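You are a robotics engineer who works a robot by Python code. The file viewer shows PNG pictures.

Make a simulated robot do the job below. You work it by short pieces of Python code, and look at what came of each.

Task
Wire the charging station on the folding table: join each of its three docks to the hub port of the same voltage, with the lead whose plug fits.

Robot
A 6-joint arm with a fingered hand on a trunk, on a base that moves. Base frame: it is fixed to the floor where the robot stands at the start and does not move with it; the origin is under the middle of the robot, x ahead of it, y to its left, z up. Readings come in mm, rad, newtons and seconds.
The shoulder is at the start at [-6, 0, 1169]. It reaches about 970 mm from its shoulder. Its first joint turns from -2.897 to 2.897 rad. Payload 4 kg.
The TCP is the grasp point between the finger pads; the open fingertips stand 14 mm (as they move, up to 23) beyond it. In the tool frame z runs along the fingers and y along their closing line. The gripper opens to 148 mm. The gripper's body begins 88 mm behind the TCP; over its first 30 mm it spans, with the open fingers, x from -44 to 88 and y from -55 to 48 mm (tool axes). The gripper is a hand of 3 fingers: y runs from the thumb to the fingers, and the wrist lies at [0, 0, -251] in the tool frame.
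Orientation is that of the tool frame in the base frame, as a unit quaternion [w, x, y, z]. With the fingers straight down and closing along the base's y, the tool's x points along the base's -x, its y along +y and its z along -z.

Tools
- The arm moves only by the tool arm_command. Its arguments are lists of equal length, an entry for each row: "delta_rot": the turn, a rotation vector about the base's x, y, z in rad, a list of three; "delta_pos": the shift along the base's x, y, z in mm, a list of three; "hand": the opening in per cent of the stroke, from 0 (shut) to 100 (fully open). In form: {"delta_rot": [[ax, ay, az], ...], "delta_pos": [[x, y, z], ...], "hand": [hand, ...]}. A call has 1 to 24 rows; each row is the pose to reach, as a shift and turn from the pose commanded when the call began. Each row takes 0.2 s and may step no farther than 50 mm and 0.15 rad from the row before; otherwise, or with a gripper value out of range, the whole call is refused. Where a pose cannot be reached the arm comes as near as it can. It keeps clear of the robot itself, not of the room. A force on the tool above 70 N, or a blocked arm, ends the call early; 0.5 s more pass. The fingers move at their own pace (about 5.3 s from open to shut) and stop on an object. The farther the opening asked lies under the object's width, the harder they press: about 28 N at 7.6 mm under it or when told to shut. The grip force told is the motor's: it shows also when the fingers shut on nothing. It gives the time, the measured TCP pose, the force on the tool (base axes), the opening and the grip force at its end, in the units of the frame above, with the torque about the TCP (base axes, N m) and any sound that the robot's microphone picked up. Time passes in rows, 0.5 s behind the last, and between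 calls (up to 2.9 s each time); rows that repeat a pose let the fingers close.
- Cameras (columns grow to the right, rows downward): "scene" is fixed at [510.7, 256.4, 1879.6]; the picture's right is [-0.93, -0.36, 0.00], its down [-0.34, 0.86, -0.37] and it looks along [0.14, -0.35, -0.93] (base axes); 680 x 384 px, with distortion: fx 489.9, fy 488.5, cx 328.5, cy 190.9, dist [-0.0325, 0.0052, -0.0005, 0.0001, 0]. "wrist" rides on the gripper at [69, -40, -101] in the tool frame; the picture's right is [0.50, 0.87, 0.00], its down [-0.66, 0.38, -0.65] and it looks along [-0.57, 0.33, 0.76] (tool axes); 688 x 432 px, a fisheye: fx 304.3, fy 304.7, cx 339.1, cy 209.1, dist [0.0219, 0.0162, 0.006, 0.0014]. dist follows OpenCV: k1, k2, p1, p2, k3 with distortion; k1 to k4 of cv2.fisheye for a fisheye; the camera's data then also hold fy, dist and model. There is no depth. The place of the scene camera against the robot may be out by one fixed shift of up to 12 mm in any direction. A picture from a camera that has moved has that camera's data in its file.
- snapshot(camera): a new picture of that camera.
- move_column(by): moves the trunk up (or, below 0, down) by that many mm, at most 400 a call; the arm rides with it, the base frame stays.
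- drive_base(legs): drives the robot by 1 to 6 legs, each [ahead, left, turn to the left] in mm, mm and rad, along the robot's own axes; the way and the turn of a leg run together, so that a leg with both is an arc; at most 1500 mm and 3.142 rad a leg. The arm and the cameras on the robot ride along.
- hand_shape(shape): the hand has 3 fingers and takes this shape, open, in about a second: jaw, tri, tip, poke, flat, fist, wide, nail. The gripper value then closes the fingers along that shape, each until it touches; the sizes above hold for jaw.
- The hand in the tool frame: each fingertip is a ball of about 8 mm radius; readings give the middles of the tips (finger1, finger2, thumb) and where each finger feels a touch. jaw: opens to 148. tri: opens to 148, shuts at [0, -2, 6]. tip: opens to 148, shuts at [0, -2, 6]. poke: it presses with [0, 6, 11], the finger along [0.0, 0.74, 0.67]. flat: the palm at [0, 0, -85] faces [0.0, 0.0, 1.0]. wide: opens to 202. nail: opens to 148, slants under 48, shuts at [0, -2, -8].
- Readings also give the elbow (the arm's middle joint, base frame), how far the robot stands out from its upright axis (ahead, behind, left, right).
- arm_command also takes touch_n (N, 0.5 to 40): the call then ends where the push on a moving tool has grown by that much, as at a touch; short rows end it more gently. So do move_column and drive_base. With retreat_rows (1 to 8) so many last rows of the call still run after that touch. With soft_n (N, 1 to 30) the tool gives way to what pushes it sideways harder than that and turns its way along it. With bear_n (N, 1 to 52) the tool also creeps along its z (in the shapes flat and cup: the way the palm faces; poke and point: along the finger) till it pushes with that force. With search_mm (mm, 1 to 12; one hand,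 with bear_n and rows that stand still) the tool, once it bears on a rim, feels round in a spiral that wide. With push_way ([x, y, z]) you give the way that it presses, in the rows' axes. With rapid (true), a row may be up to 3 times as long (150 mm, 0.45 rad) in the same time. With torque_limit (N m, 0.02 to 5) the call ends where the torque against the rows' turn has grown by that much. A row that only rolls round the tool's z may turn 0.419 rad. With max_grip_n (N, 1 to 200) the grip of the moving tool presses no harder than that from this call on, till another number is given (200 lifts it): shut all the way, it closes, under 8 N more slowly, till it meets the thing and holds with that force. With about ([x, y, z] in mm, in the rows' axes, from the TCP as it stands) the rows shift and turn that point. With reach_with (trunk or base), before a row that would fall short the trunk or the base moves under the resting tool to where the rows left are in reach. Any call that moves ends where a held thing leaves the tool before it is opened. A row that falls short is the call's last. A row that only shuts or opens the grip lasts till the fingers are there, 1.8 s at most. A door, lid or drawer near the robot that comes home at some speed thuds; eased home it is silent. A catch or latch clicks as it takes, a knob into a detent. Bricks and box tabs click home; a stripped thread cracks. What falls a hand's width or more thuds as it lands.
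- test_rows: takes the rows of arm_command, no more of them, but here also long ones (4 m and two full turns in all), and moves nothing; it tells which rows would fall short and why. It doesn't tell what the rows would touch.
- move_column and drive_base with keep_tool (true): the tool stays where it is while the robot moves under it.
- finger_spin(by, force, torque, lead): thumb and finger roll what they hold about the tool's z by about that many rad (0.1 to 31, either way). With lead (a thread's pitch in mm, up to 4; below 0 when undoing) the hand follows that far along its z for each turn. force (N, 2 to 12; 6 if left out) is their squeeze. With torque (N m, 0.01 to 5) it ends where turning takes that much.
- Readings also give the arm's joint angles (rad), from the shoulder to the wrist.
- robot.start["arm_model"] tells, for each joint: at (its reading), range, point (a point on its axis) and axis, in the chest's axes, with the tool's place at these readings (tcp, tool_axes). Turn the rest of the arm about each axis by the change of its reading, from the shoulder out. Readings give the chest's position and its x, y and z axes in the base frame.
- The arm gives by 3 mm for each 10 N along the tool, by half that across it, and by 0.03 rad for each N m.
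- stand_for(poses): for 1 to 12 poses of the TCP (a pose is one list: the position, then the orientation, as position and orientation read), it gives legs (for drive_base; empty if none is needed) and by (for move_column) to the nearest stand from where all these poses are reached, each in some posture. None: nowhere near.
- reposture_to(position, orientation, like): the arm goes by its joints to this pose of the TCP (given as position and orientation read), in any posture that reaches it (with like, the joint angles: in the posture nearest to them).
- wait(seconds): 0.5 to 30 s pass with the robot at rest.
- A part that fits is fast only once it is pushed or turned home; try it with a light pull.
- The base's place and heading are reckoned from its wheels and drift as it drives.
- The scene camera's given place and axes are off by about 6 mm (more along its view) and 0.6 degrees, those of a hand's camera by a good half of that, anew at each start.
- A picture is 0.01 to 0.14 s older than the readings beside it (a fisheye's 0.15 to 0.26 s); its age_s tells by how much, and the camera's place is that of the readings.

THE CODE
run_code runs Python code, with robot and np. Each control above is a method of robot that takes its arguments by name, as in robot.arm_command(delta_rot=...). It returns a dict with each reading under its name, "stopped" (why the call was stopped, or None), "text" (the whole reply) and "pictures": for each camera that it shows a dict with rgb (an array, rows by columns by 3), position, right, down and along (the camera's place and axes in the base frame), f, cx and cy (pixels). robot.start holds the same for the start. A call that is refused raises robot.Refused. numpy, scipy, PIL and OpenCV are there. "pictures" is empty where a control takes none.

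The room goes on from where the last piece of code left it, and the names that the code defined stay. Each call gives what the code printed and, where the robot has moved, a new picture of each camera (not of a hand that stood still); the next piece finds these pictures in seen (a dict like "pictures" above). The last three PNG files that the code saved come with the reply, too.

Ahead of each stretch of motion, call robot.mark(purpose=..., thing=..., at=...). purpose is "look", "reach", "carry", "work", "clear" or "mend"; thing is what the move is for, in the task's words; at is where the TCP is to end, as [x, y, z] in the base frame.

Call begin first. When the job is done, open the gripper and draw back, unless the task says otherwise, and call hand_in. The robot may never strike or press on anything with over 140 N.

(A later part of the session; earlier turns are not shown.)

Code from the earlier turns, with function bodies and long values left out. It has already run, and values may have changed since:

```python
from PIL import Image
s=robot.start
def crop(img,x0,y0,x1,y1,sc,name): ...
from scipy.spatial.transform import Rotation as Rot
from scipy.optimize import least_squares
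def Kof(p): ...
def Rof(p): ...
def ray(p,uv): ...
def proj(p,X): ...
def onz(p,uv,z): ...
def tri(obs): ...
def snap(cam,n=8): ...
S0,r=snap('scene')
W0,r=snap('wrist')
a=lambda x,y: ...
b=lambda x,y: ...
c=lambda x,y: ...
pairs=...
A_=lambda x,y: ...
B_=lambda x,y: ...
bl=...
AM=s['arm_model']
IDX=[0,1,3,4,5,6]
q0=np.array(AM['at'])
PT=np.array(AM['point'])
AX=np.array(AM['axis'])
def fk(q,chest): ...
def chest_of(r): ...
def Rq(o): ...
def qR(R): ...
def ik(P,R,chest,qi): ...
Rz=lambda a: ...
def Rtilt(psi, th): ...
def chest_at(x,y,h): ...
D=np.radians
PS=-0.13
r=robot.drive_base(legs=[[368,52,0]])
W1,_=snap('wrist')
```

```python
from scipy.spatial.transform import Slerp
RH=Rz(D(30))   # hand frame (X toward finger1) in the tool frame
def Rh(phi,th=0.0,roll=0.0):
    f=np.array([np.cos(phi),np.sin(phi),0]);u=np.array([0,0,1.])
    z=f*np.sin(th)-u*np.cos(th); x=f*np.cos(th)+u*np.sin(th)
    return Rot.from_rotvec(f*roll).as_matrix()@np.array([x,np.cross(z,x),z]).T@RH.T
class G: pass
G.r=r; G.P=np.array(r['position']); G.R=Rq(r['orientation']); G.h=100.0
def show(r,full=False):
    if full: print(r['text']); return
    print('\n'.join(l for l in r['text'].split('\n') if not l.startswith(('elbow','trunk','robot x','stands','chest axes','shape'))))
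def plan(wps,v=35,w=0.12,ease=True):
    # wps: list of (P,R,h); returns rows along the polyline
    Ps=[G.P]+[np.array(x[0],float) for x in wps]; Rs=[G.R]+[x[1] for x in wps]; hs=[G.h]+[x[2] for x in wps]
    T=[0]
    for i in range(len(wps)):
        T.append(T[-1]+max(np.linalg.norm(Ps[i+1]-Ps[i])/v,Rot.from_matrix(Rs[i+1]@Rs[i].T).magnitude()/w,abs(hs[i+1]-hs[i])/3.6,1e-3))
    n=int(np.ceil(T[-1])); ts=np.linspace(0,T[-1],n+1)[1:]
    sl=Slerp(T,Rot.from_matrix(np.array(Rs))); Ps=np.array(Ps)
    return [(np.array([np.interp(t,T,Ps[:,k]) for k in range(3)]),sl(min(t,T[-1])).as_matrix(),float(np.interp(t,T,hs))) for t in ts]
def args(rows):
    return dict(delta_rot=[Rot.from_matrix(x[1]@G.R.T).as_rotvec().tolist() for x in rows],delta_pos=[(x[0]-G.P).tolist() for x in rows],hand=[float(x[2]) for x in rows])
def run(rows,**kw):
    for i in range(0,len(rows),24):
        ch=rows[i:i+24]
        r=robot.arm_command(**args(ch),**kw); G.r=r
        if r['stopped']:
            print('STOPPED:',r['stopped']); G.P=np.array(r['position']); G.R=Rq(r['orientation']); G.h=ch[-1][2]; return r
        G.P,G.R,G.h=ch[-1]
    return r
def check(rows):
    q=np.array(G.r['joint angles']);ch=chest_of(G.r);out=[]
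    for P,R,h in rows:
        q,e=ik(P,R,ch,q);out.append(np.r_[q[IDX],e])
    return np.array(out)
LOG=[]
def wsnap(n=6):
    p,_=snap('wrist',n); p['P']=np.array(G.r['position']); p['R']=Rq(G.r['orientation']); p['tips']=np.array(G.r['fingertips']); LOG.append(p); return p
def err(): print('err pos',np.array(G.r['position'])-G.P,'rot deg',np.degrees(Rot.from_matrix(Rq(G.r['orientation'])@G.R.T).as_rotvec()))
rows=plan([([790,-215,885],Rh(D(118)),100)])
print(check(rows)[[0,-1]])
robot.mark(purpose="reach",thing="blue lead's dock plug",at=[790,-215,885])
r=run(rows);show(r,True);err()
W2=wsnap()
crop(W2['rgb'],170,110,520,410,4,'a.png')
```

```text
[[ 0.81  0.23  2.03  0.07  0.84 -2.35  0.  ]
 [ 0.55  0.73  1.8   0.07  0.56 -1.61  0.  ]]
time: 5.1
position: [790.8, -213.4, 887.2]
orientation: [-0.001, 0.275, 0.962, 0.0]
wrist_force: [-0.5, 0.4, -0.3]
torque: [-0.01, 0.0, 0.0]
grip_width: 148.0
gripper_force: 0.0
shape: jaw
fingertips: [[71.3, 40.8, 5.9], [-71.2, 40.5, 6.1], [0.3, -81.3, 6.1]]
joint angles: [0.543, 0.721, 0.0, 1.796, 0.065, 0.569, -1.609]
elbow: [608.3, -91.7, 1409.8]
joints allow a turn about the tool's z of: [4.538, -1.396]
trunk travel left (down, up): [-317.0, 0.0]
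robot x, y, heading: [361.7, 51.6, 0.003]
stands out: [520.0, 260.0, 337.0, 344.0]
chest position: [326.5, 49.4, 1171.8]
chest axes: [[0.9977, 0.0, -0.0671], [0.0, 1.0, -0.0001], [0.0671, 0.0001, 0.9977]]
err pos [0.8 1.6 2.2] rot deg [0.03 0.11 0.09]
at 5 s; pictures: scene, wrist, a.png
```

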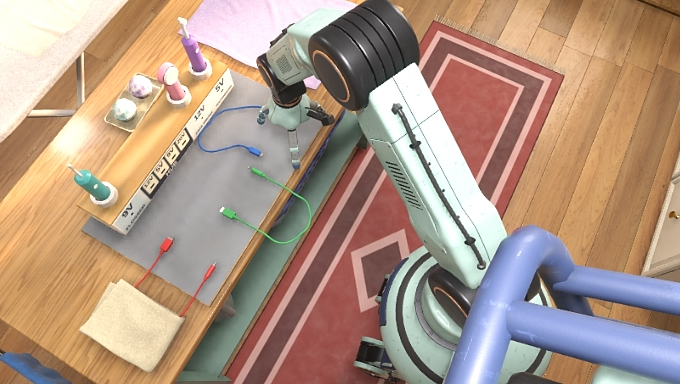

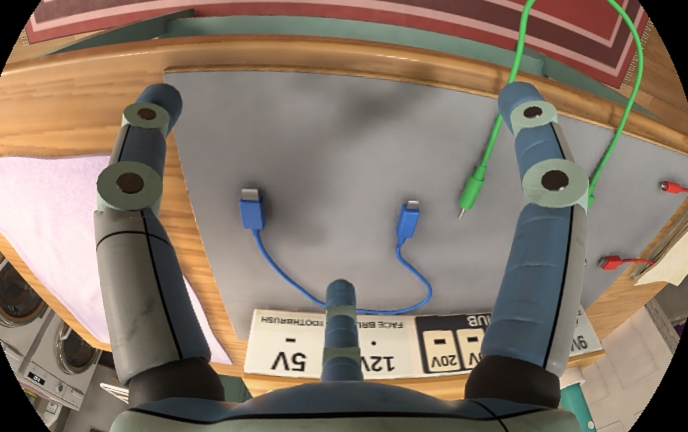

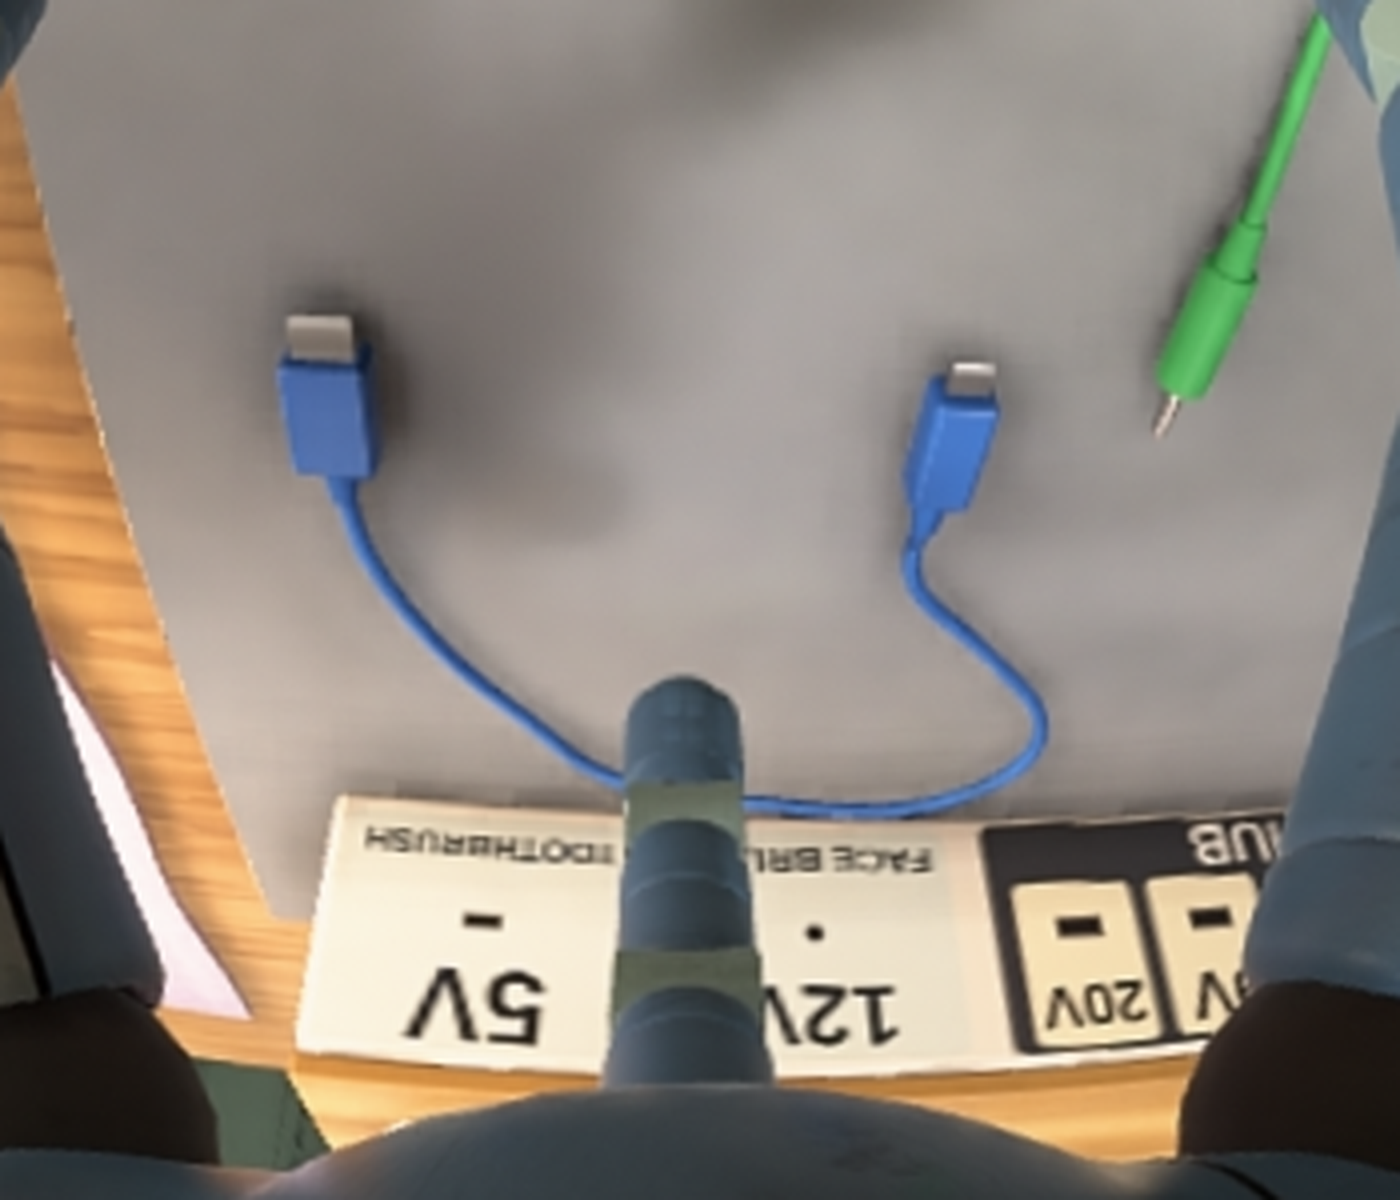

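```python
from PIL import ImageDraw
def zoom(p,uv,half=30,sc=12,name='a.png',lines=(),pts=(),grid=True,gain=1.0):
    hx,hy=(half,half) if np.isscalar(half) else half
    x0=int(round(uv[0]))-hx;y0=int(round(uv[1]))-hy
    src=np.clip(p['rgb'].astype(float)*gain,0,255).astype(np.uint8)
    im=Image.fromarray(src).crop((x0,y0,x0+2*hx,y0+2*hy)).resize((2*hx*sc,2*hy*sc),Image.BICUBIC); d=ImageDraw.Draw(im)
    T=lambda u:((u[0]-x0+.5)*sc-.5,(u[1]-y0+.5)*sc-.5)
    if grid:
        st=10 if sc>=5 else 20
        for x in range((x0//st+1)*st,x0+2*hx,st): d.line([(T((x,0))[0],0),(T((x,0))[0],8)],fill=(255,255,0)); d.text((T((x,0))[0]-8,9),str(x),fill=(255,255,0))
        for y in range((y0//st+1)*st,y0+2*hy,st): d.line([(0,T((0,y))[1]),(8,T((0,y))[1])],fill=(255,255,0)); d.text((10,T((0,y))[1]-5),str(y),fill=(255,255,0))
    for L in lines:
        u=proj(p,L); d.line([T(x) for x in u],fill=(255,255,0),width=1)
    for X in pts:
        u=T(proj(p,X)); d.ellipse([u[0]-3,u[1]-3,u[0]+3,u[1]+3],outline=(255,0,255))
    if name: im.save(name)
    G.im=im
    return lambda x,y:(x0+(x+.5)/sc-.5,y0+(y+.5)/sc-.5)
def blob(p,uv,rx=5,ry=4):
    g=p['fl'].mean(2); u=np.array(uv,float)
    for _ in range(3):
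        x0,y0=int(round(u[0])),int(round(u[1])); w=g[y0-ry:y0+ry+1,x0-rx:x0+rx+1]
        bg=np.median(np.r_[w[0],w[-1],w[:,0],w[:,-1]]); m=np.clip(bg-w-0.12*(bg-w.min()),0,None)
        yy,xx=np.mgrid[y0-ry:y0+ry+1,x0-rx:x0+rx+1]; u=np.array([(m*xx).sum(),(m*yy).sum()])/m.sum()
    return u
w2=lambda x,y:(170+(x+.5)/4-.5,110+(y+.5)/4-.5)
w1=lambda x,y:(100+(x+.5)/3-.5,100+(y+.5)/3-.5)
OBS={}
def add(k,p,uv): OBS.setdefault(k,[]).append((p,np.array(uv,float)))
for k,u2,u1,us,rx in [('d5',w2(482,920),w1(373,455),b(854,213),8),('d12',w2(815,932),w1(500,514),b(716,404),5),('h20',w2(1079,926),w1(603,558),b(589,577),9),('h9',w2(1209,916),w1(656,580),b(517,677),8)]:
    add(k,W2,blob(W2,u2,rx,5));add(k,W1,blob(W1,u1,5,3));add(k,S0,blob(S0,us,3,3))
    print(k,tri(OBS[k]),tri(OBS[k][:2]))
for k,u2,u1,us in [('gtip',w2(1159,435),w1(708,366),A_(382,617)),('grear',w2(1232,266),w1(752,328),A_(500,678)),('bCtip',w2(974,368),w1(657,318),A_(503,520)),('bAtip',w2(319,322),w1(463,205),A_(708,218)),('corner',w2(338,795),w1(324,384),b(937,176)),('mat',(163,72),w1(455,16),a(1070,465))]:
    print(k,tri([(W2,u2),(W1,u1),(S0,us)]),tri([(W2,u2),(W1,u1)]))
zC=zoom(W2,(408,222),28,16,'a.png');zA=zoom(W2,(252,212),28,16,'b.png');zG=zoom(W2,(472,195),32,14,'c.png')
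```

```text
d5 (array([1013.03, -278.04,  851.74]), [4.4, 3.6, 7.8]) (array([1014.31, -275.01,  848.19]), [0.0, 0.0])
d12 (array([1018.53, -190.25,  854.65]), [5.3, 2.2, 7.5]) (array([1027.14, -185.81,  846.75]), [0.5, 0.5])
h20 (array([1014.37, -116.38,  858.73]), [2.4, 3.6, 1.3]) (array([1036.23, -108.99,  846.82]), [1.0, 1.0])
h9 (array([1021.11,  -75.36,  857.61]), [2.1, 3.0, 1.0]) (array([1039.24,  -67.28,  847.78]), [1.1, 1.1])
gtip (array([ 865.69, -125.94,  825.57]), [2.0, 0.2, 1.9]) (array([ 874.87, -119.92,  813.9 ]), [0.9, 0.9])
grear (array([ 825.69, -120.97,  827.75]), [2.5, 2.2, 0.3]) (array([ 818.22, -126.31,  838.07]), [2.3, 2.3])
bCtip (array([ 844.97, -167.03,  829.39]), [2.5, 1.4, 1.1]) (array([ 887.09, -149.74,  776.11]), [0.4, 0.4])
bAtip (array([ 830.11, -282.07,  828.59]), [4.9, 1.4, 3.6]) (array([ 841.04, -283.06,  813.36]), [0.4, 0.4])
corner (array([ 998.22, -319.4 ,  822.48]), [4.8, 1.4, 5.3]) (array([1008.94, -319.32,  813.46]), [0.9, 0.9])
mat (array([ 743.89, -323.5 ,  819.77]), [4.1, 0.6, 4.5]) (array([ 746.27, -323.16,  813.77]), [1.0, 1.0])
at 5 s; pictures: a.png, b.png, c.png
```

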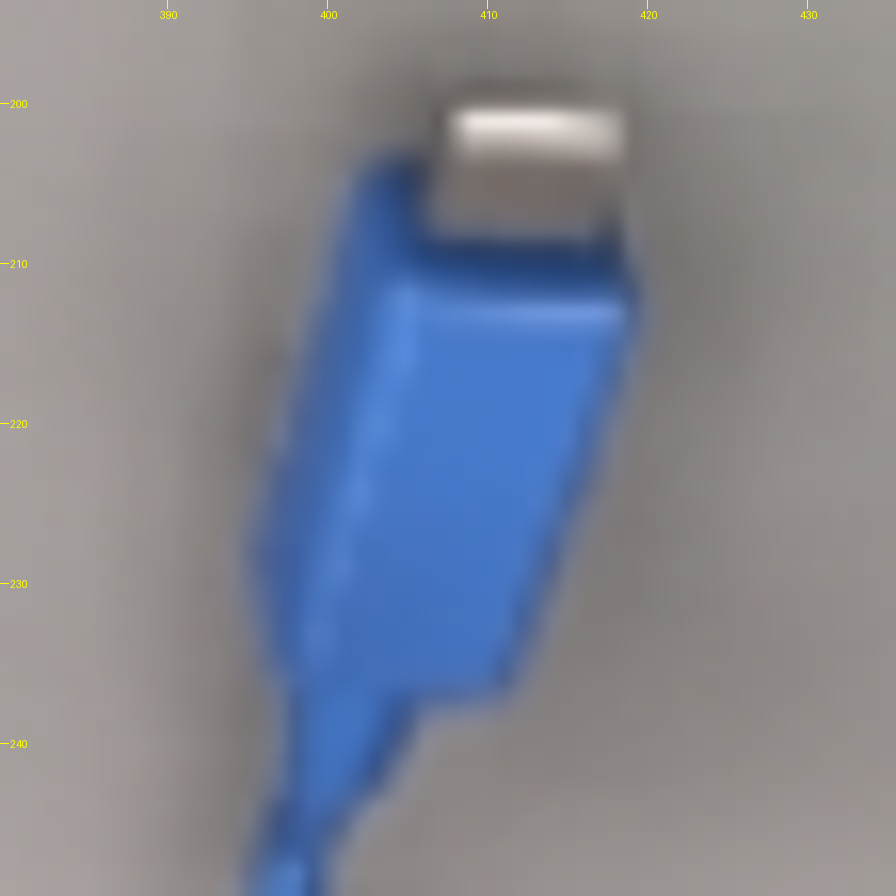

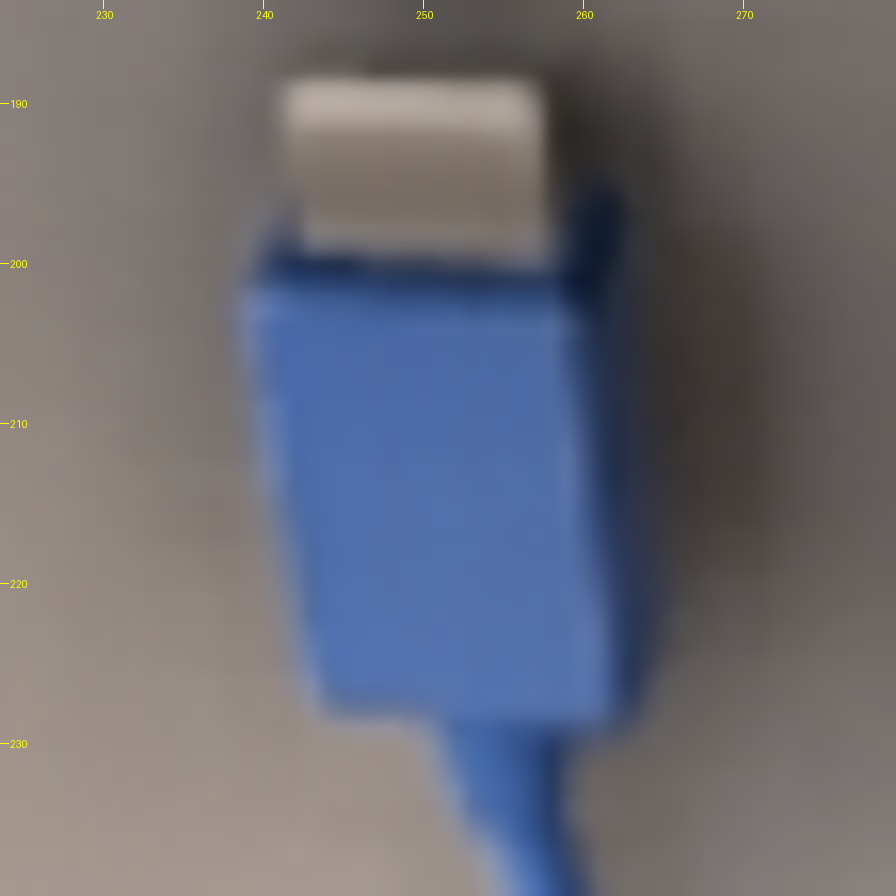

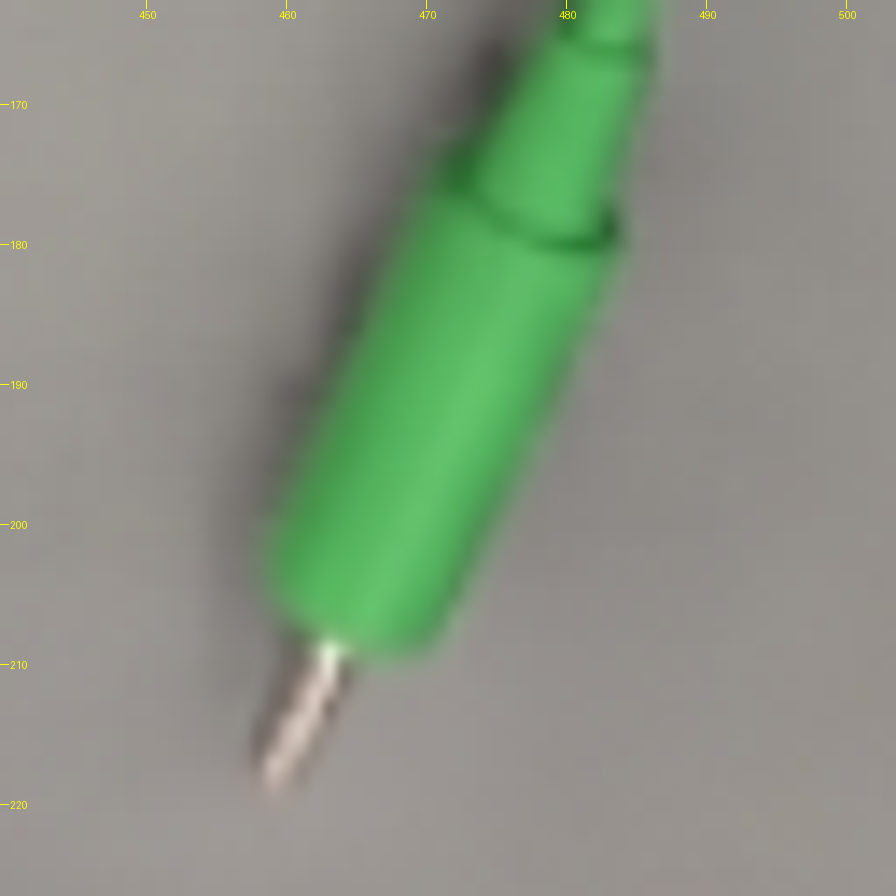

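```python
ZT=814.0
def fitbox(p,top,bot,ZT):
    # top: front-left, front-right, rear-right, rear-left as seen along the plug; bot: dict idx->uv
    def model(x):
        cx,cy,ps,L,W,H=x; f=np.array([np.cos(ps),np.sin(ps),0]);l=np.array([-f[1],f[0],0]);c=np.array([cx,cy,ZT])
        B=np.array([c+f*L/2+l*W/2,c+f*L/2-l*W/2,c-f*L/2-l*W/2,c-f*L/2+l*W/2]);return B+[0,0,H],B
    def f(x):
        T,B=model(x);return np.r_[(proj(p,T)-top).ravel(),np.concatenate([proj(p,B[i])-u for i,u in bot.items()])]
    q=onz(p,np.array(top),ZT+9);d=q[0]-q[3]
    o=least_squares(f,[*q.mean(0)[:2],np.arctan2(d[1],d[0]),26,15,9]);return o.x,np.abs(o.fun).max()
print(fitbox(W2,[(404.3,211.3),(419.7,212.3),(411.3,237.2),(398,236.5)],{0:(402,203),3:(395,228)},ZT))
print(fitbox(W2,[(238.7,201),(259,202.3),(262,229),(243.3,228)],{1:(262,195),2:(264.7,221)},ZT))
g=onz(W2,np.array([(459,218),(464.5,205.5),(477,175.5),(483,164)]),ZT+5.5);print(g,np.linalg.norm(np.diff(g,axis=0),axis=1))
d=np.linalg.norm(g[1]-W2['position']);print('mm/px',d/304)
print(np.linalg.norm(ray(W2,(464.2,188))-ray(W2,(477.6,193)))*(d-6),np.linalg.norm(ray(W2,(459,212))-ray(W2,(463.3,213.5)))*(d+3))
zoom(W2,(375,342),(100,14),7,'a.png');zoom(W2,(640,225),(48,60),9,'b.png')
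```

```text
(array([ 869.95, -165.08,    3.04,   26.31,   11.73,    9.76]), np.float64(0.7633194229748597))
(array([ 857.1 , -283.35,    3.02,   26.87,   15.43,    9.07]), np.float64(0.3507002741116594))
[[ 868.6  -122.62  819.5 ]
 [ 855.73 -121.05  819.5 ]
 [ 827.87 -117.74  819.5 ]
 [ 818.1  -115.46  819.5 ]] [12.96 28.05 10.04]
mm/px 0.7914620785873536
10.802807458683287 3.5935632006964005
at 5 s; pictures: a.png, b.png
```

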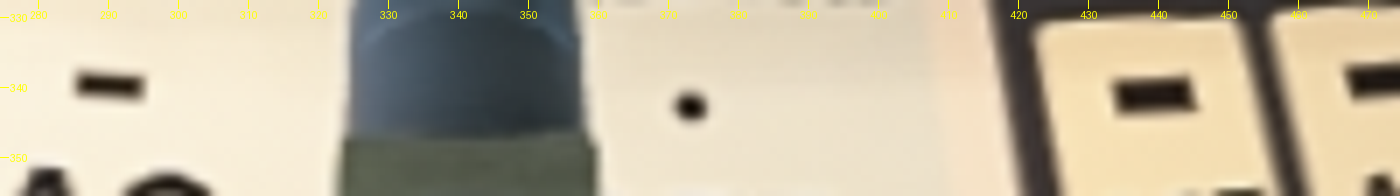

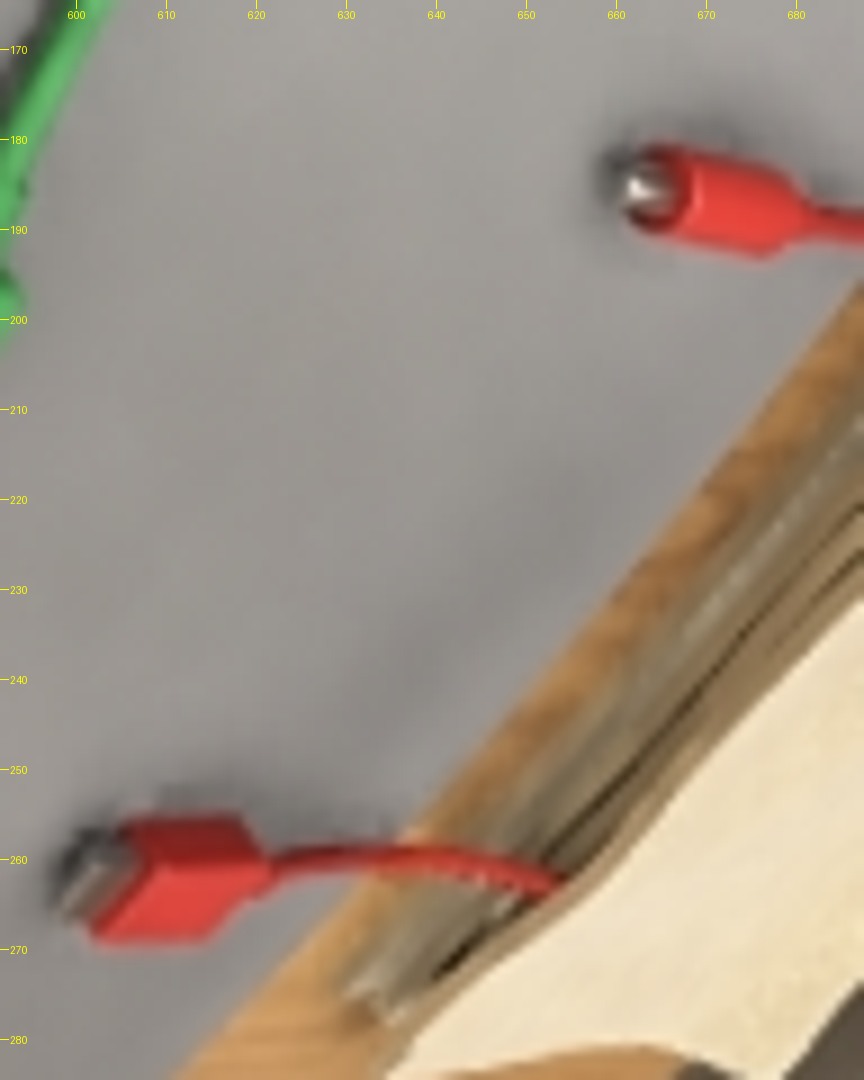

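```python
U=lambda a:np.array([np.cos(a),np.sin(a),0.]); EZ=np.array([0,0,1.])
G.off=np.array(G.r['position'])-G.P; G.P=G.P+G.off
cC=np.array([870,-165.1,ZT]); psC=3.04
phi=psC-D(210)      # finger1 azimuth; the single finger is at psC-90deg
tgt=cC-U(psC-D(90))*4.4+EZ*38
rows=plan([(tgt+[-8,-5,14],Rh(phi+D(15)),33),(tgt,Rh(phi),26)],w=0.14)
print(len(rows),check(rows)[[0,-1]])
robot.mark(purpose="reach",thing="blue lead's dock plug",at=(tgt-EZ*24).tolist())
r=run(rows);show(r);err()
W3=wsnap()
zoom(W3,(340,215),(110,80),6,'a.png',pts=[cC+EZ*9.5])
```

```text
21 [[ 0.54  0.73  1.79  0.06  0.57 -1.47  0.  ]
 [ 0.4   0.88  1.58  0.04  0.63  1.24  0.  ]]
time: 9.8
position: [869.4, -168.8, 851.0]
orientation: [-0.001, 0.999, -0.05, 0.001]
wrist_force: [-0.2, -0.4, -0.2]
torque: [0.0, -0.02, 0.01]
grip_width: 37.7
gripper_force: 0.0
fingertips: [[21.7, 12.8, 6.1], [-22.1, 11.8, 5.7], [-0.8, -27.0, 5.9]]
joint angles: [0.4, 0.876, 0.0, 1.58, 0.049, 0.623, 1.23]
joints allow a turn about the tool's z of: [1.745, -4.189]
chest position: [326.3, 49.2, 1171.8]
err pos [-0.15  0.68 -1.  ] rot deg [ 0.11 -0.12  0.09]
at 10 s; pictures: scene, wrist, a.png
```

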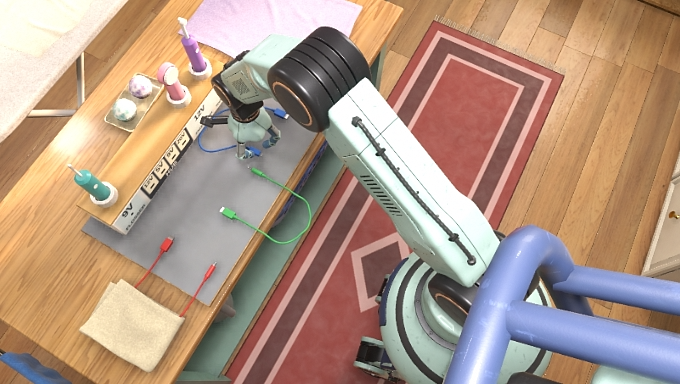

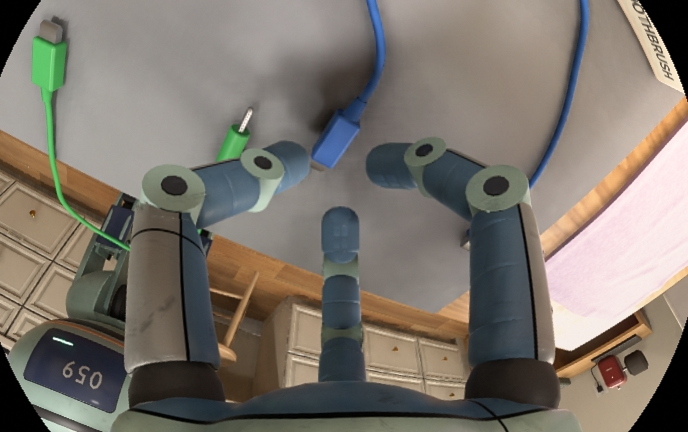

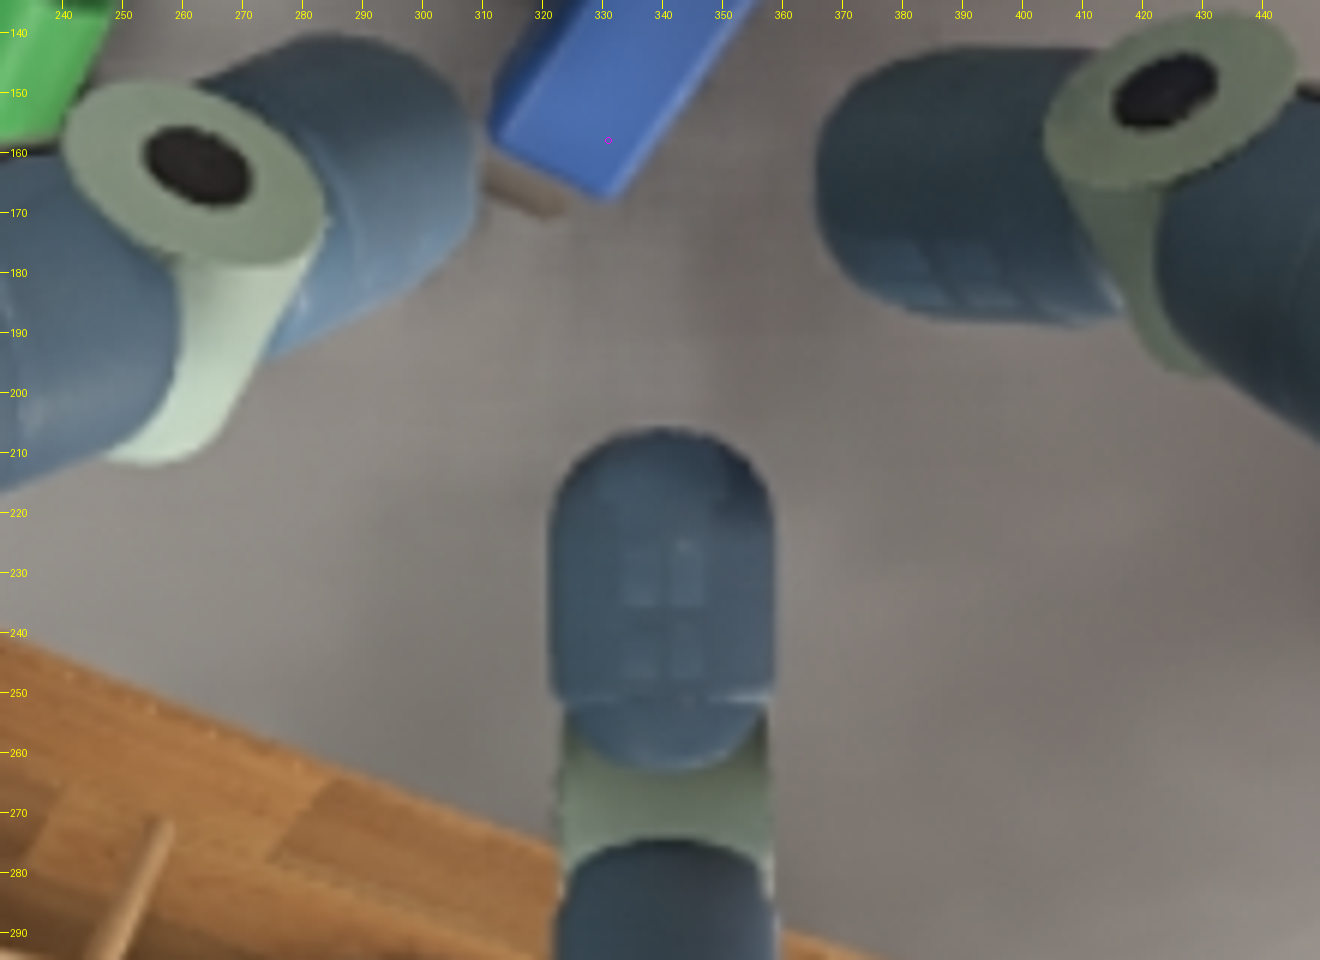

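```python
def tipsW(p): return p['P']+p['tips']@p['R'].T
def circ(p,C,rad=8):
    d=C-p['position'];d/=np.linalg.norm(d);e=np.cross(d,[.3,.2,1]);e/=np.linalg.norm(e);f=np.cross(d,e)
    t=np.linspace(0,2*np.pi,40);return C+rad*(np.outer(np.cos(t),e)+np.outer(np.sin(t),f))
zoom(W3,(340,175),(70,75),9,'a.png',lines=[circ(W3,C) for C in tipsW(W3)])
zoom(W3,(238,130),(25,32),14,'b.png'); zoom(W3,(50,58),(28,48),11,'c.png')
```

```text
at 10 s; pictures: a.png, b.png, c.png
```

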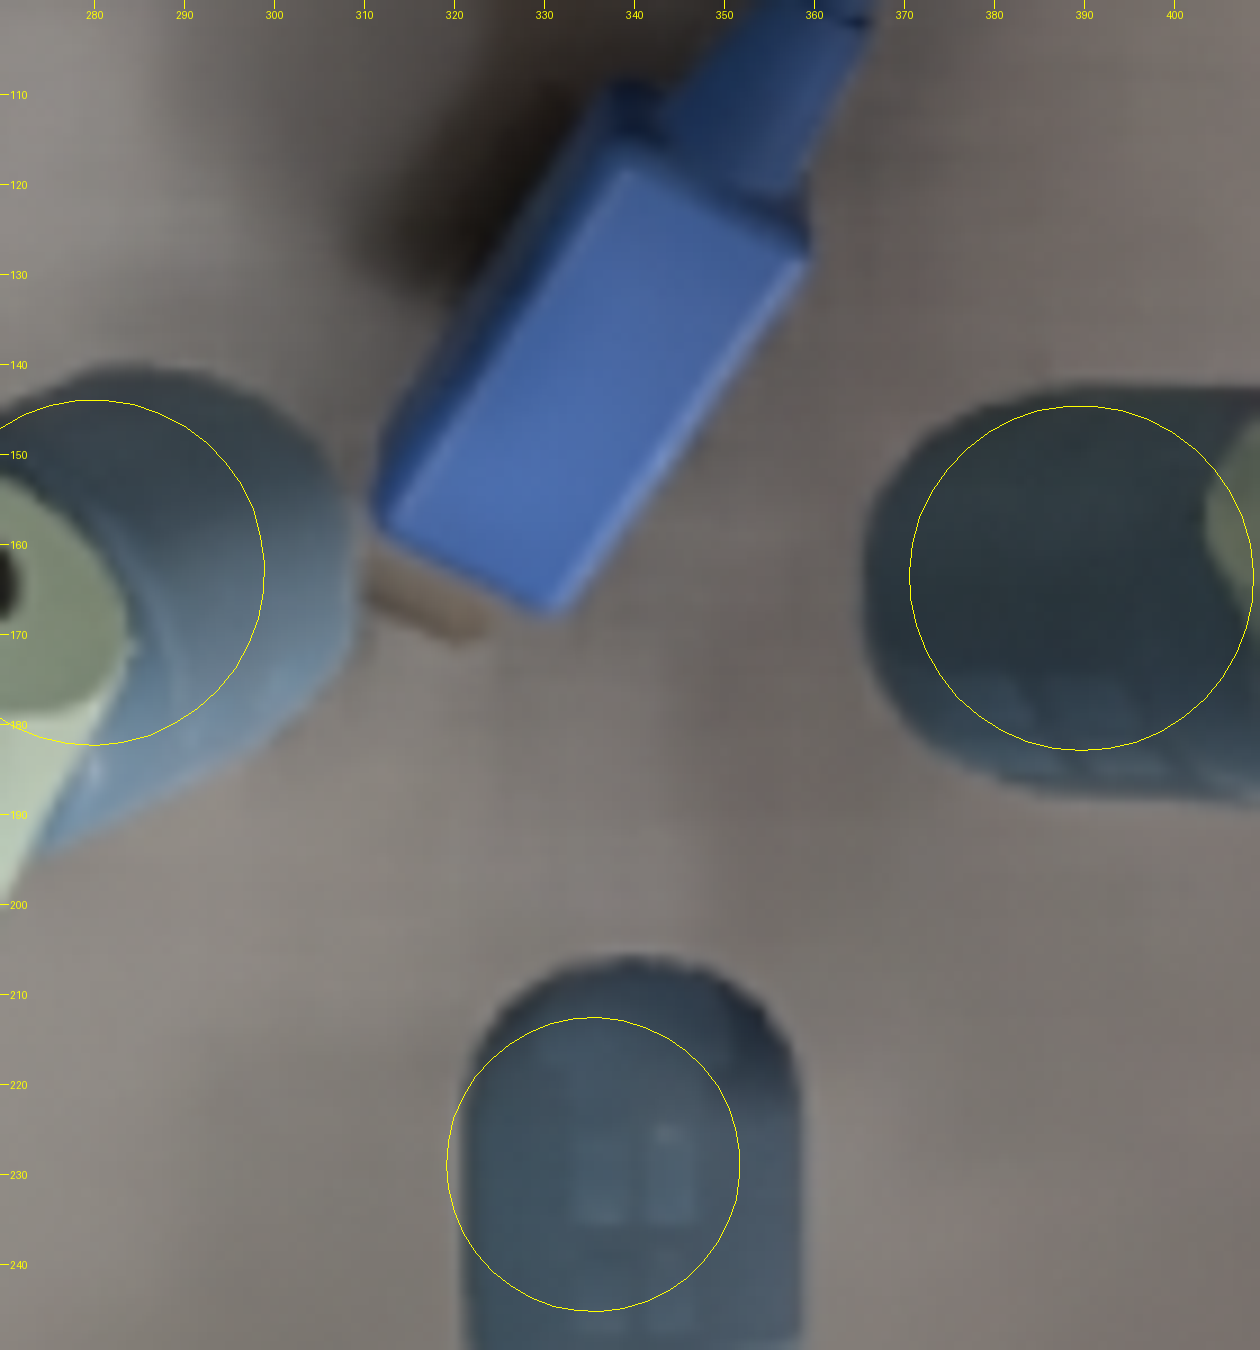

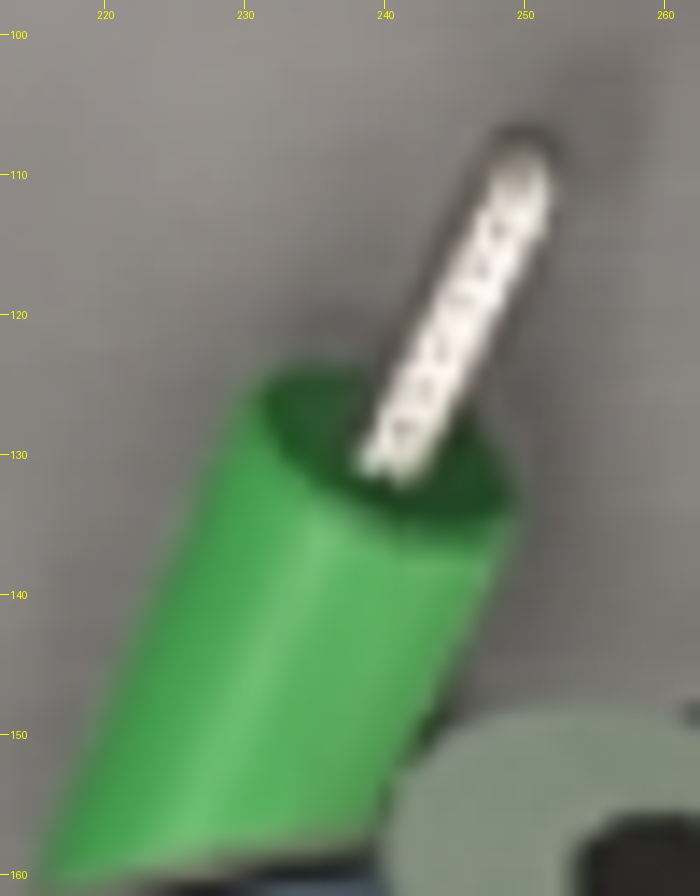

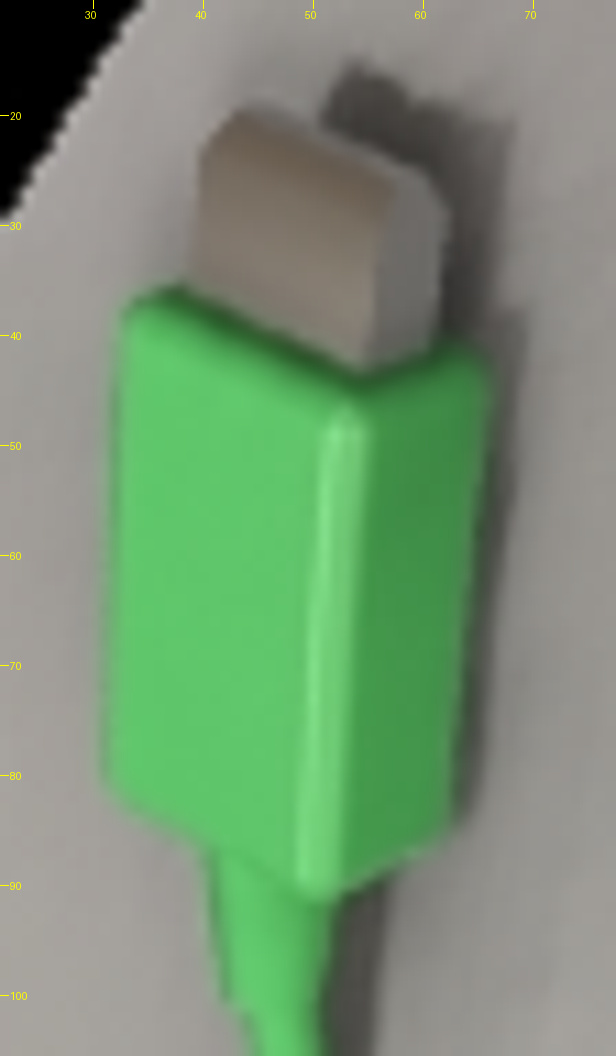

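```python
for k,u2,u3 in [('C_fl',(404.3,211.3),(331.5,168.8)),('C_fr',(419.7,212.3),(311.5,158.5)),('C_rr',(411.3,237.2),(338.3,116.5)),('C_rl',(398,236.5),(360.5,127.5)),('gtip',(459,218.3),(250,108.5)),('gfront',(464.5,205.8),(239.7,129.8))]:
    add(k,W2,u2);add(k,W3,u3);print(k,tri(OBS[k]))
add('gtip',S0,A_(382,617));add('gtip',W1,w1(708,366));add('gfront',S0,A_(415,633))
add('mat',W2,(163,72));add('mat',W1,w1(455,16));add('mat',S0,a(1070,465));add('mat',W0,c(243,75));add('mat',W3,(431,312.5))
add('corner',W2,w2(338,795));add('corner',W1,w1(324,384));add('corner',S0,b(937,176));add('corner',W3,(658.5,81));add('corner',W0,c(152,336))
add('gA_top',W3,(41.8,64.3));add('gA_top',W1,w1(888,434));add('gA_top',S0,A_(229,984))
add('mat2',S0,a(597,1224));add('mat2',W1,w1(1148,468));add('mat2',W0,c(1140,420))
for k in ['d5','d12','h20','h9']: add(k,W0,blob(W0,pairs[k][1],4,3))
for k in ['h5','h12']: add(k,W0,blob(W0,pairs[k][1],4,3));add(k,S0,blob(S0,pairs[k][0],3,3))
add('d9',S0,blob(S0,b(226,1079),3,3));add('d9',W1,blob(W1,w1(832,648),3,3))
def corr(p,x,e=None):
    q=dict(p);R=Rof(p);q['position']=p['position']+R@x[:3];R=R@Rot.from_rotvec(x[3:6]).as_matrix()
    if e is not None: q['position']=q['position']+e[:3];R=Rot.from_rotvec(e[3:]).as_matrix()@R
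    q['right'],q['down'],q['along']=R.T;return q
FING=[(W3,1,340.0)]
def BA(verbose=True):
    keys=[k for k in OBS if len(OBS[k])>1];views=[]
    for k in keys:
        for p,u in OBS[k]:
            if p['model']=='fisheye' and not any(p is v for v in views): views.append(p)
    X0=np.array([tri(OBS[k])[0] for k in keys]);nv=len(views)
    allv=views+[S0]; per=[[(i,u) for i,k in enumerate(keys) for p,u in OBS[k] if p is v] for v in allv]
    def f(x):
        E=x[12:12+6*nv].reshape(-1,6);X=x[12+6*nv:].reshape(-1,3);res=[x[:3]/2.5,x[3:6]/D(.35),x[6:9]/10,x[9:12]/D(.6)]
        for j,v in enumerate(allv):
            q=corr(v,x[:6],E[j]) if j<nv else corr(v,x[6:12])
            res.append(((proj(q,X[[i for i,u in per[j]]])-np.array([u for i,u in per[j]]))/0.5).ravel())
            if j<nv: res.append(E[j]/(np.array([6,6,1,D(.1),D(.1),D(.5)]) if v is W0 else np.array([.4,.4,.4,D(.1),D(.1),D(.1)])))
        for v,i,u in FING: res.append([(proj(corr(v,x[:6]),tipsW(v)[i])[0]-u)/0.7])
        return np.concatenate(res)
    o=least_squares(f,np.r_[np.zeros(12+6*nv),X0.ravel()],loss='soft_l1',x_scale='jac');x=o.x
    G.mw=x[:6];G.ms=x[6:12];G.X=dict(zip(keys,x[12+6*nv:].reshape(-1,3)))
    if verbose:
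        print('cost',o.cost,'n',len(o.fun),'max',np.abs(o.fun).max());print('wrist',x[:3],np.degrees(x[3:6]),'scene',x[6:9],np.degrees(x[9:12]))
        E=x[12:12+6*nv].reshape(-1,6);print(np.c_[E[:,:3],np.degrees(E[:,3:])])
        for k in keys: print(k,G.X[k],len(OBS[k]))
BA()
cw=lambda p:corr(p,G.mw); cs=lambda p:corr(p,G.ms)
```

```text
C_fl (array([ 861.05, -168.63,  818.38]), [0.5, 0.5])
C_fr (array([ 862.55, -156.61,  818.34]), [0.7, 0.7])
C_rr (array([ 889.44, -159.64,  818.5 ]), [0.6, 0.6])
C_rl (array([ 888.45, -171.26,  818.34]), [1.0, 1.0])
gtip (array([ 874.76, -119.27,  813.27]), [0.0, 0.0])
gfront (array([ 861.41, -117.47,  813.25]), [0.1, 0.1])
cost 43.15661575973298 n 143 max 4.790323281641804
wrist [-1.86  1.32  1.49] [-0.12  0.34  0.39] scene [-1.11 -6.87  0.44] [-0.72 -0.35  0.53]
[[ 0.11  0.39  0.06  0.09 -0.13  0.01]
 [-0.09 -0.09  0.03 -0.06  0.02 -0.02]
 [-2.35  0.35 -0.47 -0.01  0.12 -0.17]
 [-0.01 -0.2  -0.03 -0.05  0.04  0.08]]
d5 [1016.67 -275.08  848.92] 4
d12 [1025.26 -186.19  850.43] 4
h20 [1021.36 -114.19  856.94] 4
h9 [1028.34  -72.59  856.28] 4
C_fl [ 861.15 -168.8   822.22] 2
C_fr [ 862.75 -157.13  822.27] 2
C_rr [ 888.89 -160.03  822.71] 2
C_rl [ 887.89 -171.64  822.37] 2
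gtip [ 874.78 -120.63  817.76] 4
gfront [ 861.9  -118.82  817.71] 3
mat [ 748.12 -322.02  812.25] 5
corner [1004.14 -317.45  818.01] 5
gA_top [866.25   0.82 822.22] 3
mat2 [818.65 206.48 808.27] 3
h5 [1036.17  -28.96  854.76] 2
h12 [1035.4    16.84  856.21] 2
d9 [1053.09   88.42  853.45] 2
at 10 s; pictures: none, as the robot has not moved
```

```python
def setobs(k,p,u):
    OBS[k]=[(q,v) for q,v in OBS.get(k,[]) if q is not p]
    if u is not None: add(k,p,u)
for k in ['h20','h9','h5','h12']:
    print(k,[(v-np.array(pairs[k][0 if q is S0 else 1])) for q,v in OBS[k] if q is S0 or q is W0])
    setobs(k,S0,pairs[k][0]);setobs(k,W0,pairs[k][1])
BA()
def resid():
    for k,X in G.X.items(): print(k,[tuple((proj(cs(p) if p is S0 else cw(p),X)-u).round(1).tolist()) for p,u in OBS[k]])
resid()
```

```text
h20 [array([3.15, 2.33]), array([-0.02, -0.16])]
h9 [array([2.69, 1.86]), array([ 0.53, -0.06])]
h5 [array([0.11, 0.1 ]), array([1.51, 1.27])]
h12 [array([ 4.04, -0.08]), array([2.46, 2.49])]
cost 32.24523424714504 n 143 max 3.8018164301108754
wrist [-1.77  1.83  1.36] [-0.11  0.32  0.36] scene [-5.84 -4.27  4.44] [-0.57 -0.13  0.39]
[[ 0.14  0.41  0.04  0.1  -0.12 -0.  ]
 [-0.12 -0.1   0.05 -0.06  0.01 -0.01]
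 [-1.67 -0.52 -0.49 -0.02  0.16 -0.06]
 [-0.02 -0.2  -0.01 -0.04  0.04  0.08]]
d5 [1016.02 -274.83  849.66] 4
d12 [1024.46 -186.24  851.19] 4
h20 [1027.76 -112.28  854.62] 4
h9 [1033.09  -70.86  854.66] 4
C_fl [ 861.08 -168.87  822.93] 2
C_fr [ 862.67 -157.23  822.99] 2
C_rr [ 888.75 -160.11  823.41] 2
C_rl [ 887.75 -171.7   823.08] 2
gtip [ 874.64 -120.78  818.46] 4
gfront [ 861.79 -118.99  818.42] 3
mat [ 748.35 -321.85  812.88] 5
corner [1003.76 -317.09  818.68] 5
gA_top [865.95   0.68 822.76] 3
mat2 [817.7  205.48 809.07] 3
h5 [1039.05  -29.5   854.19] 2
h12 [1044.17   11.62  853.69] 2
d9 [1050.82   87.56  855.15] 2
d5 [(0.9, 0.7), (-1.2, 0.5), (0.7, 1.4), (-0.7, -1.8)]
d12 [(0.6, 0.6), (-0.5, 0.3), (0.2, 1.9), (-0.7, -1.2)]
h20 [(0.4, 0.9), (0.0, -0.2), (-0.0, 0.1), (-0.2, -1.3)]
h9 [(0.4, 0.8), (-0.1, -0.2), (0.0, 0.0), (0.1, -1.2)]
C_fl [(1.1, 0.8), (0.8, 0.4)]
C_fr [(0.6, 0.9), (0.5, 0.4)]
C_rr [(0.9, 0.8), (0.7, 0.5)]
C_rl [(0.2, 1.0), (0.4, 0.4)]
gtip [(1.1, 0.7), (0.8, 0.5), (-0.3, -0.1), (-0.4, -0.1)]
gfront [(1.2, 1.0), (0.9, 0.5), (0.2, 0.3)]
mat [(1.8, 0.4), (-0.2, -0.8), (0.1, -0.6), (-0.0, -1.0), (2.5, 0.4)]
corner [(0.5, 1.2), (-0.3, -0.5), (-0.5, -0.2), (0.2, 0.1), (0.5, -1.9)]
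gA_top [(0.6, 0.6), (-0.2, -0.5), (-0.1, -0.2)]
mat2 [(0.2, 0.2), (-0.3, -0.1), (-0.2, -1.2)]
h5 [(-0.0, -0.1), (-0.0, -1.2)]
h12 [(-0.0, -0.2), (0.2, -1.3)]
d9 [(-0.3, -1.1), (0.7, -0.7)]
at 10 s; pictures: none, as the robot has not moved
```

```python
for k in ['d5','d12']:
    print(k,[(v-np.array(pairs[k][0 if q is S0 else 1])) for q,v in OBS[k] if q is S0 or q is W0])
    setobs(k,S0,pairs[k][0]);setobs(k,W0,pairs[k][1])
print(OBS['d9'][0][1]-b(226,1079));setobs('d9',S0,b(226,1079))
setobs('mat',W3,None)
BA();resid()
def sheet(items,name,half=12,sc=14,cols=4):
    ims=[]
    for p,u in items:
        zoom(p,u,half,sc,None);im=G.im;d=ImageDraw.Draw(im);x=(u[0]-(round(u[0])-half)+.5)*sc;y=(u[1]-(round(u[1])-half)+.5)*sc
        d.ellipse([x-3,y-3,x+3,y+3],outline=(255,0,255));ims.append(im)
    w=ims[0].size[0];S=Image.new('RGB',(w*cols,w*((len(ims)+cols-1)//cols)))
    for i,im in enumerate(ims):S.paste(im,(w*(i%cols),w*(i//cols)))
    S.save(name)
sheet(OBS['mat']+[(W3,(431,312.5))]+OBS['corner']+OBS['mat2'][:2],'a.png')
```

```text
d5 [array([-3.41, -1.89]), array([0.02, 0.16])]
d12 [array([-2.61, -1.64]), array([ 0.47, -0.17])]
[1.65 1.41]
cost 14.102572610636159 n 141 max 3.6354172871970802
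wrist [-1.7   2.02  1.61] [-0.01  0.3   0.33] scene [-6.63 -1.51  1.91] [-0.42 -0.08  0.19]
[[ 0.06  0.38  0.19  0.06 -0.13  0.02]
 [-0.06 -0.07  0.05 -0.01 -0.    0.01]
 [-0.44 -1.47 -0.39 -0.02  0.12  0.08]
 [-0.01 -0.23 -0.18 -0.02 -0.    0.02]]
d5 [1008.29 -273.57  852.96] 4
d12 [1018.63 -186.82  853.51] 4
h20 [1028.51 -111.84  853.65] 4
h9 [1033.8   -70.3   853.64] 4
C_fl [ 861.14 -168.82  822.56] 2
C_fr [ 862.73 -157.18  822.61] 2
C_rr [ 888.77 -160.09  823.05] 2
C_rl [ 887.79 -171.65  822.74] 2
gtip [ 874.65 -120.71  818.01] 4
gfront [ 861.83 -118.93  818.01] 3
mat [ 748.29 -321.91  813.64] 4
corner [1003.62 -316.98  818.44] 5
gA_top [865.87   1.16 822.17] 3
mat2 [817.2  206.01 807.94] 3
h5 [1039.49  -28.58  853.24] 2
h12 [1044.52   12.62  852.62] 2
d9 [1054.89   88.98  852.77] 2
d5 [(0.5, 0.9), (0.0, 0.1), (0.0, 0.2), (-0.1, -1.0)]
d12 [(0.6, 0.9), (0.1, 0.0), (0.0, 0.2), (-0.1, -0.9)]
h20 [(0.6, 0.9), (0.1, 0.1), (0.0, 0.1), (-0.1, -1.0)]
h9 [(0.6, 0.8), (0.0, 0.2), (0.0, -0.0), (0.2, -0.9)]
C_fl [(1.1, 0.9), (0.7, 0.0)]
C_fr [(0.6, 1.0), (0.4, -0.0)]
C_rr [(1.0, 0.9), (0.7, 0.1)]
C_rl [(0.2, 1.1), (0.3, 0.0)]
gtip [(1.1, 0.7), (0.8, 0.1), (-0.2, -0.1), (-0.4, 0.2)]
gfront [(1.3, 1.0), (0.9, 0.0), (0.2, 0.3)]
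mat [(1.1, 0.7), (-0.3, -0.4), (0.2, -0.4), (-0.2, -0.4)]
corner [(0.5, 1.4), (-0.2, -0.2), (-0.0, 0.1), (0.0, 0.1), (0.5, -1.6)]
gA_top [(0.7, 0.1), (0.1, -0.2), (-0.2, -0.2)]
mat2 [(0.0, 0.0), (0.0, 0.0), (0.1, -1.0)]
h5 [(-0.0, -0.0), (0.2, -0.9)]
h12 [(-0.0, -0.2), (0.4, -1.0)]
d9 [(0.1, -0.1), (-0.1, -0.1)]
at 10 s; pictures: a.png
```

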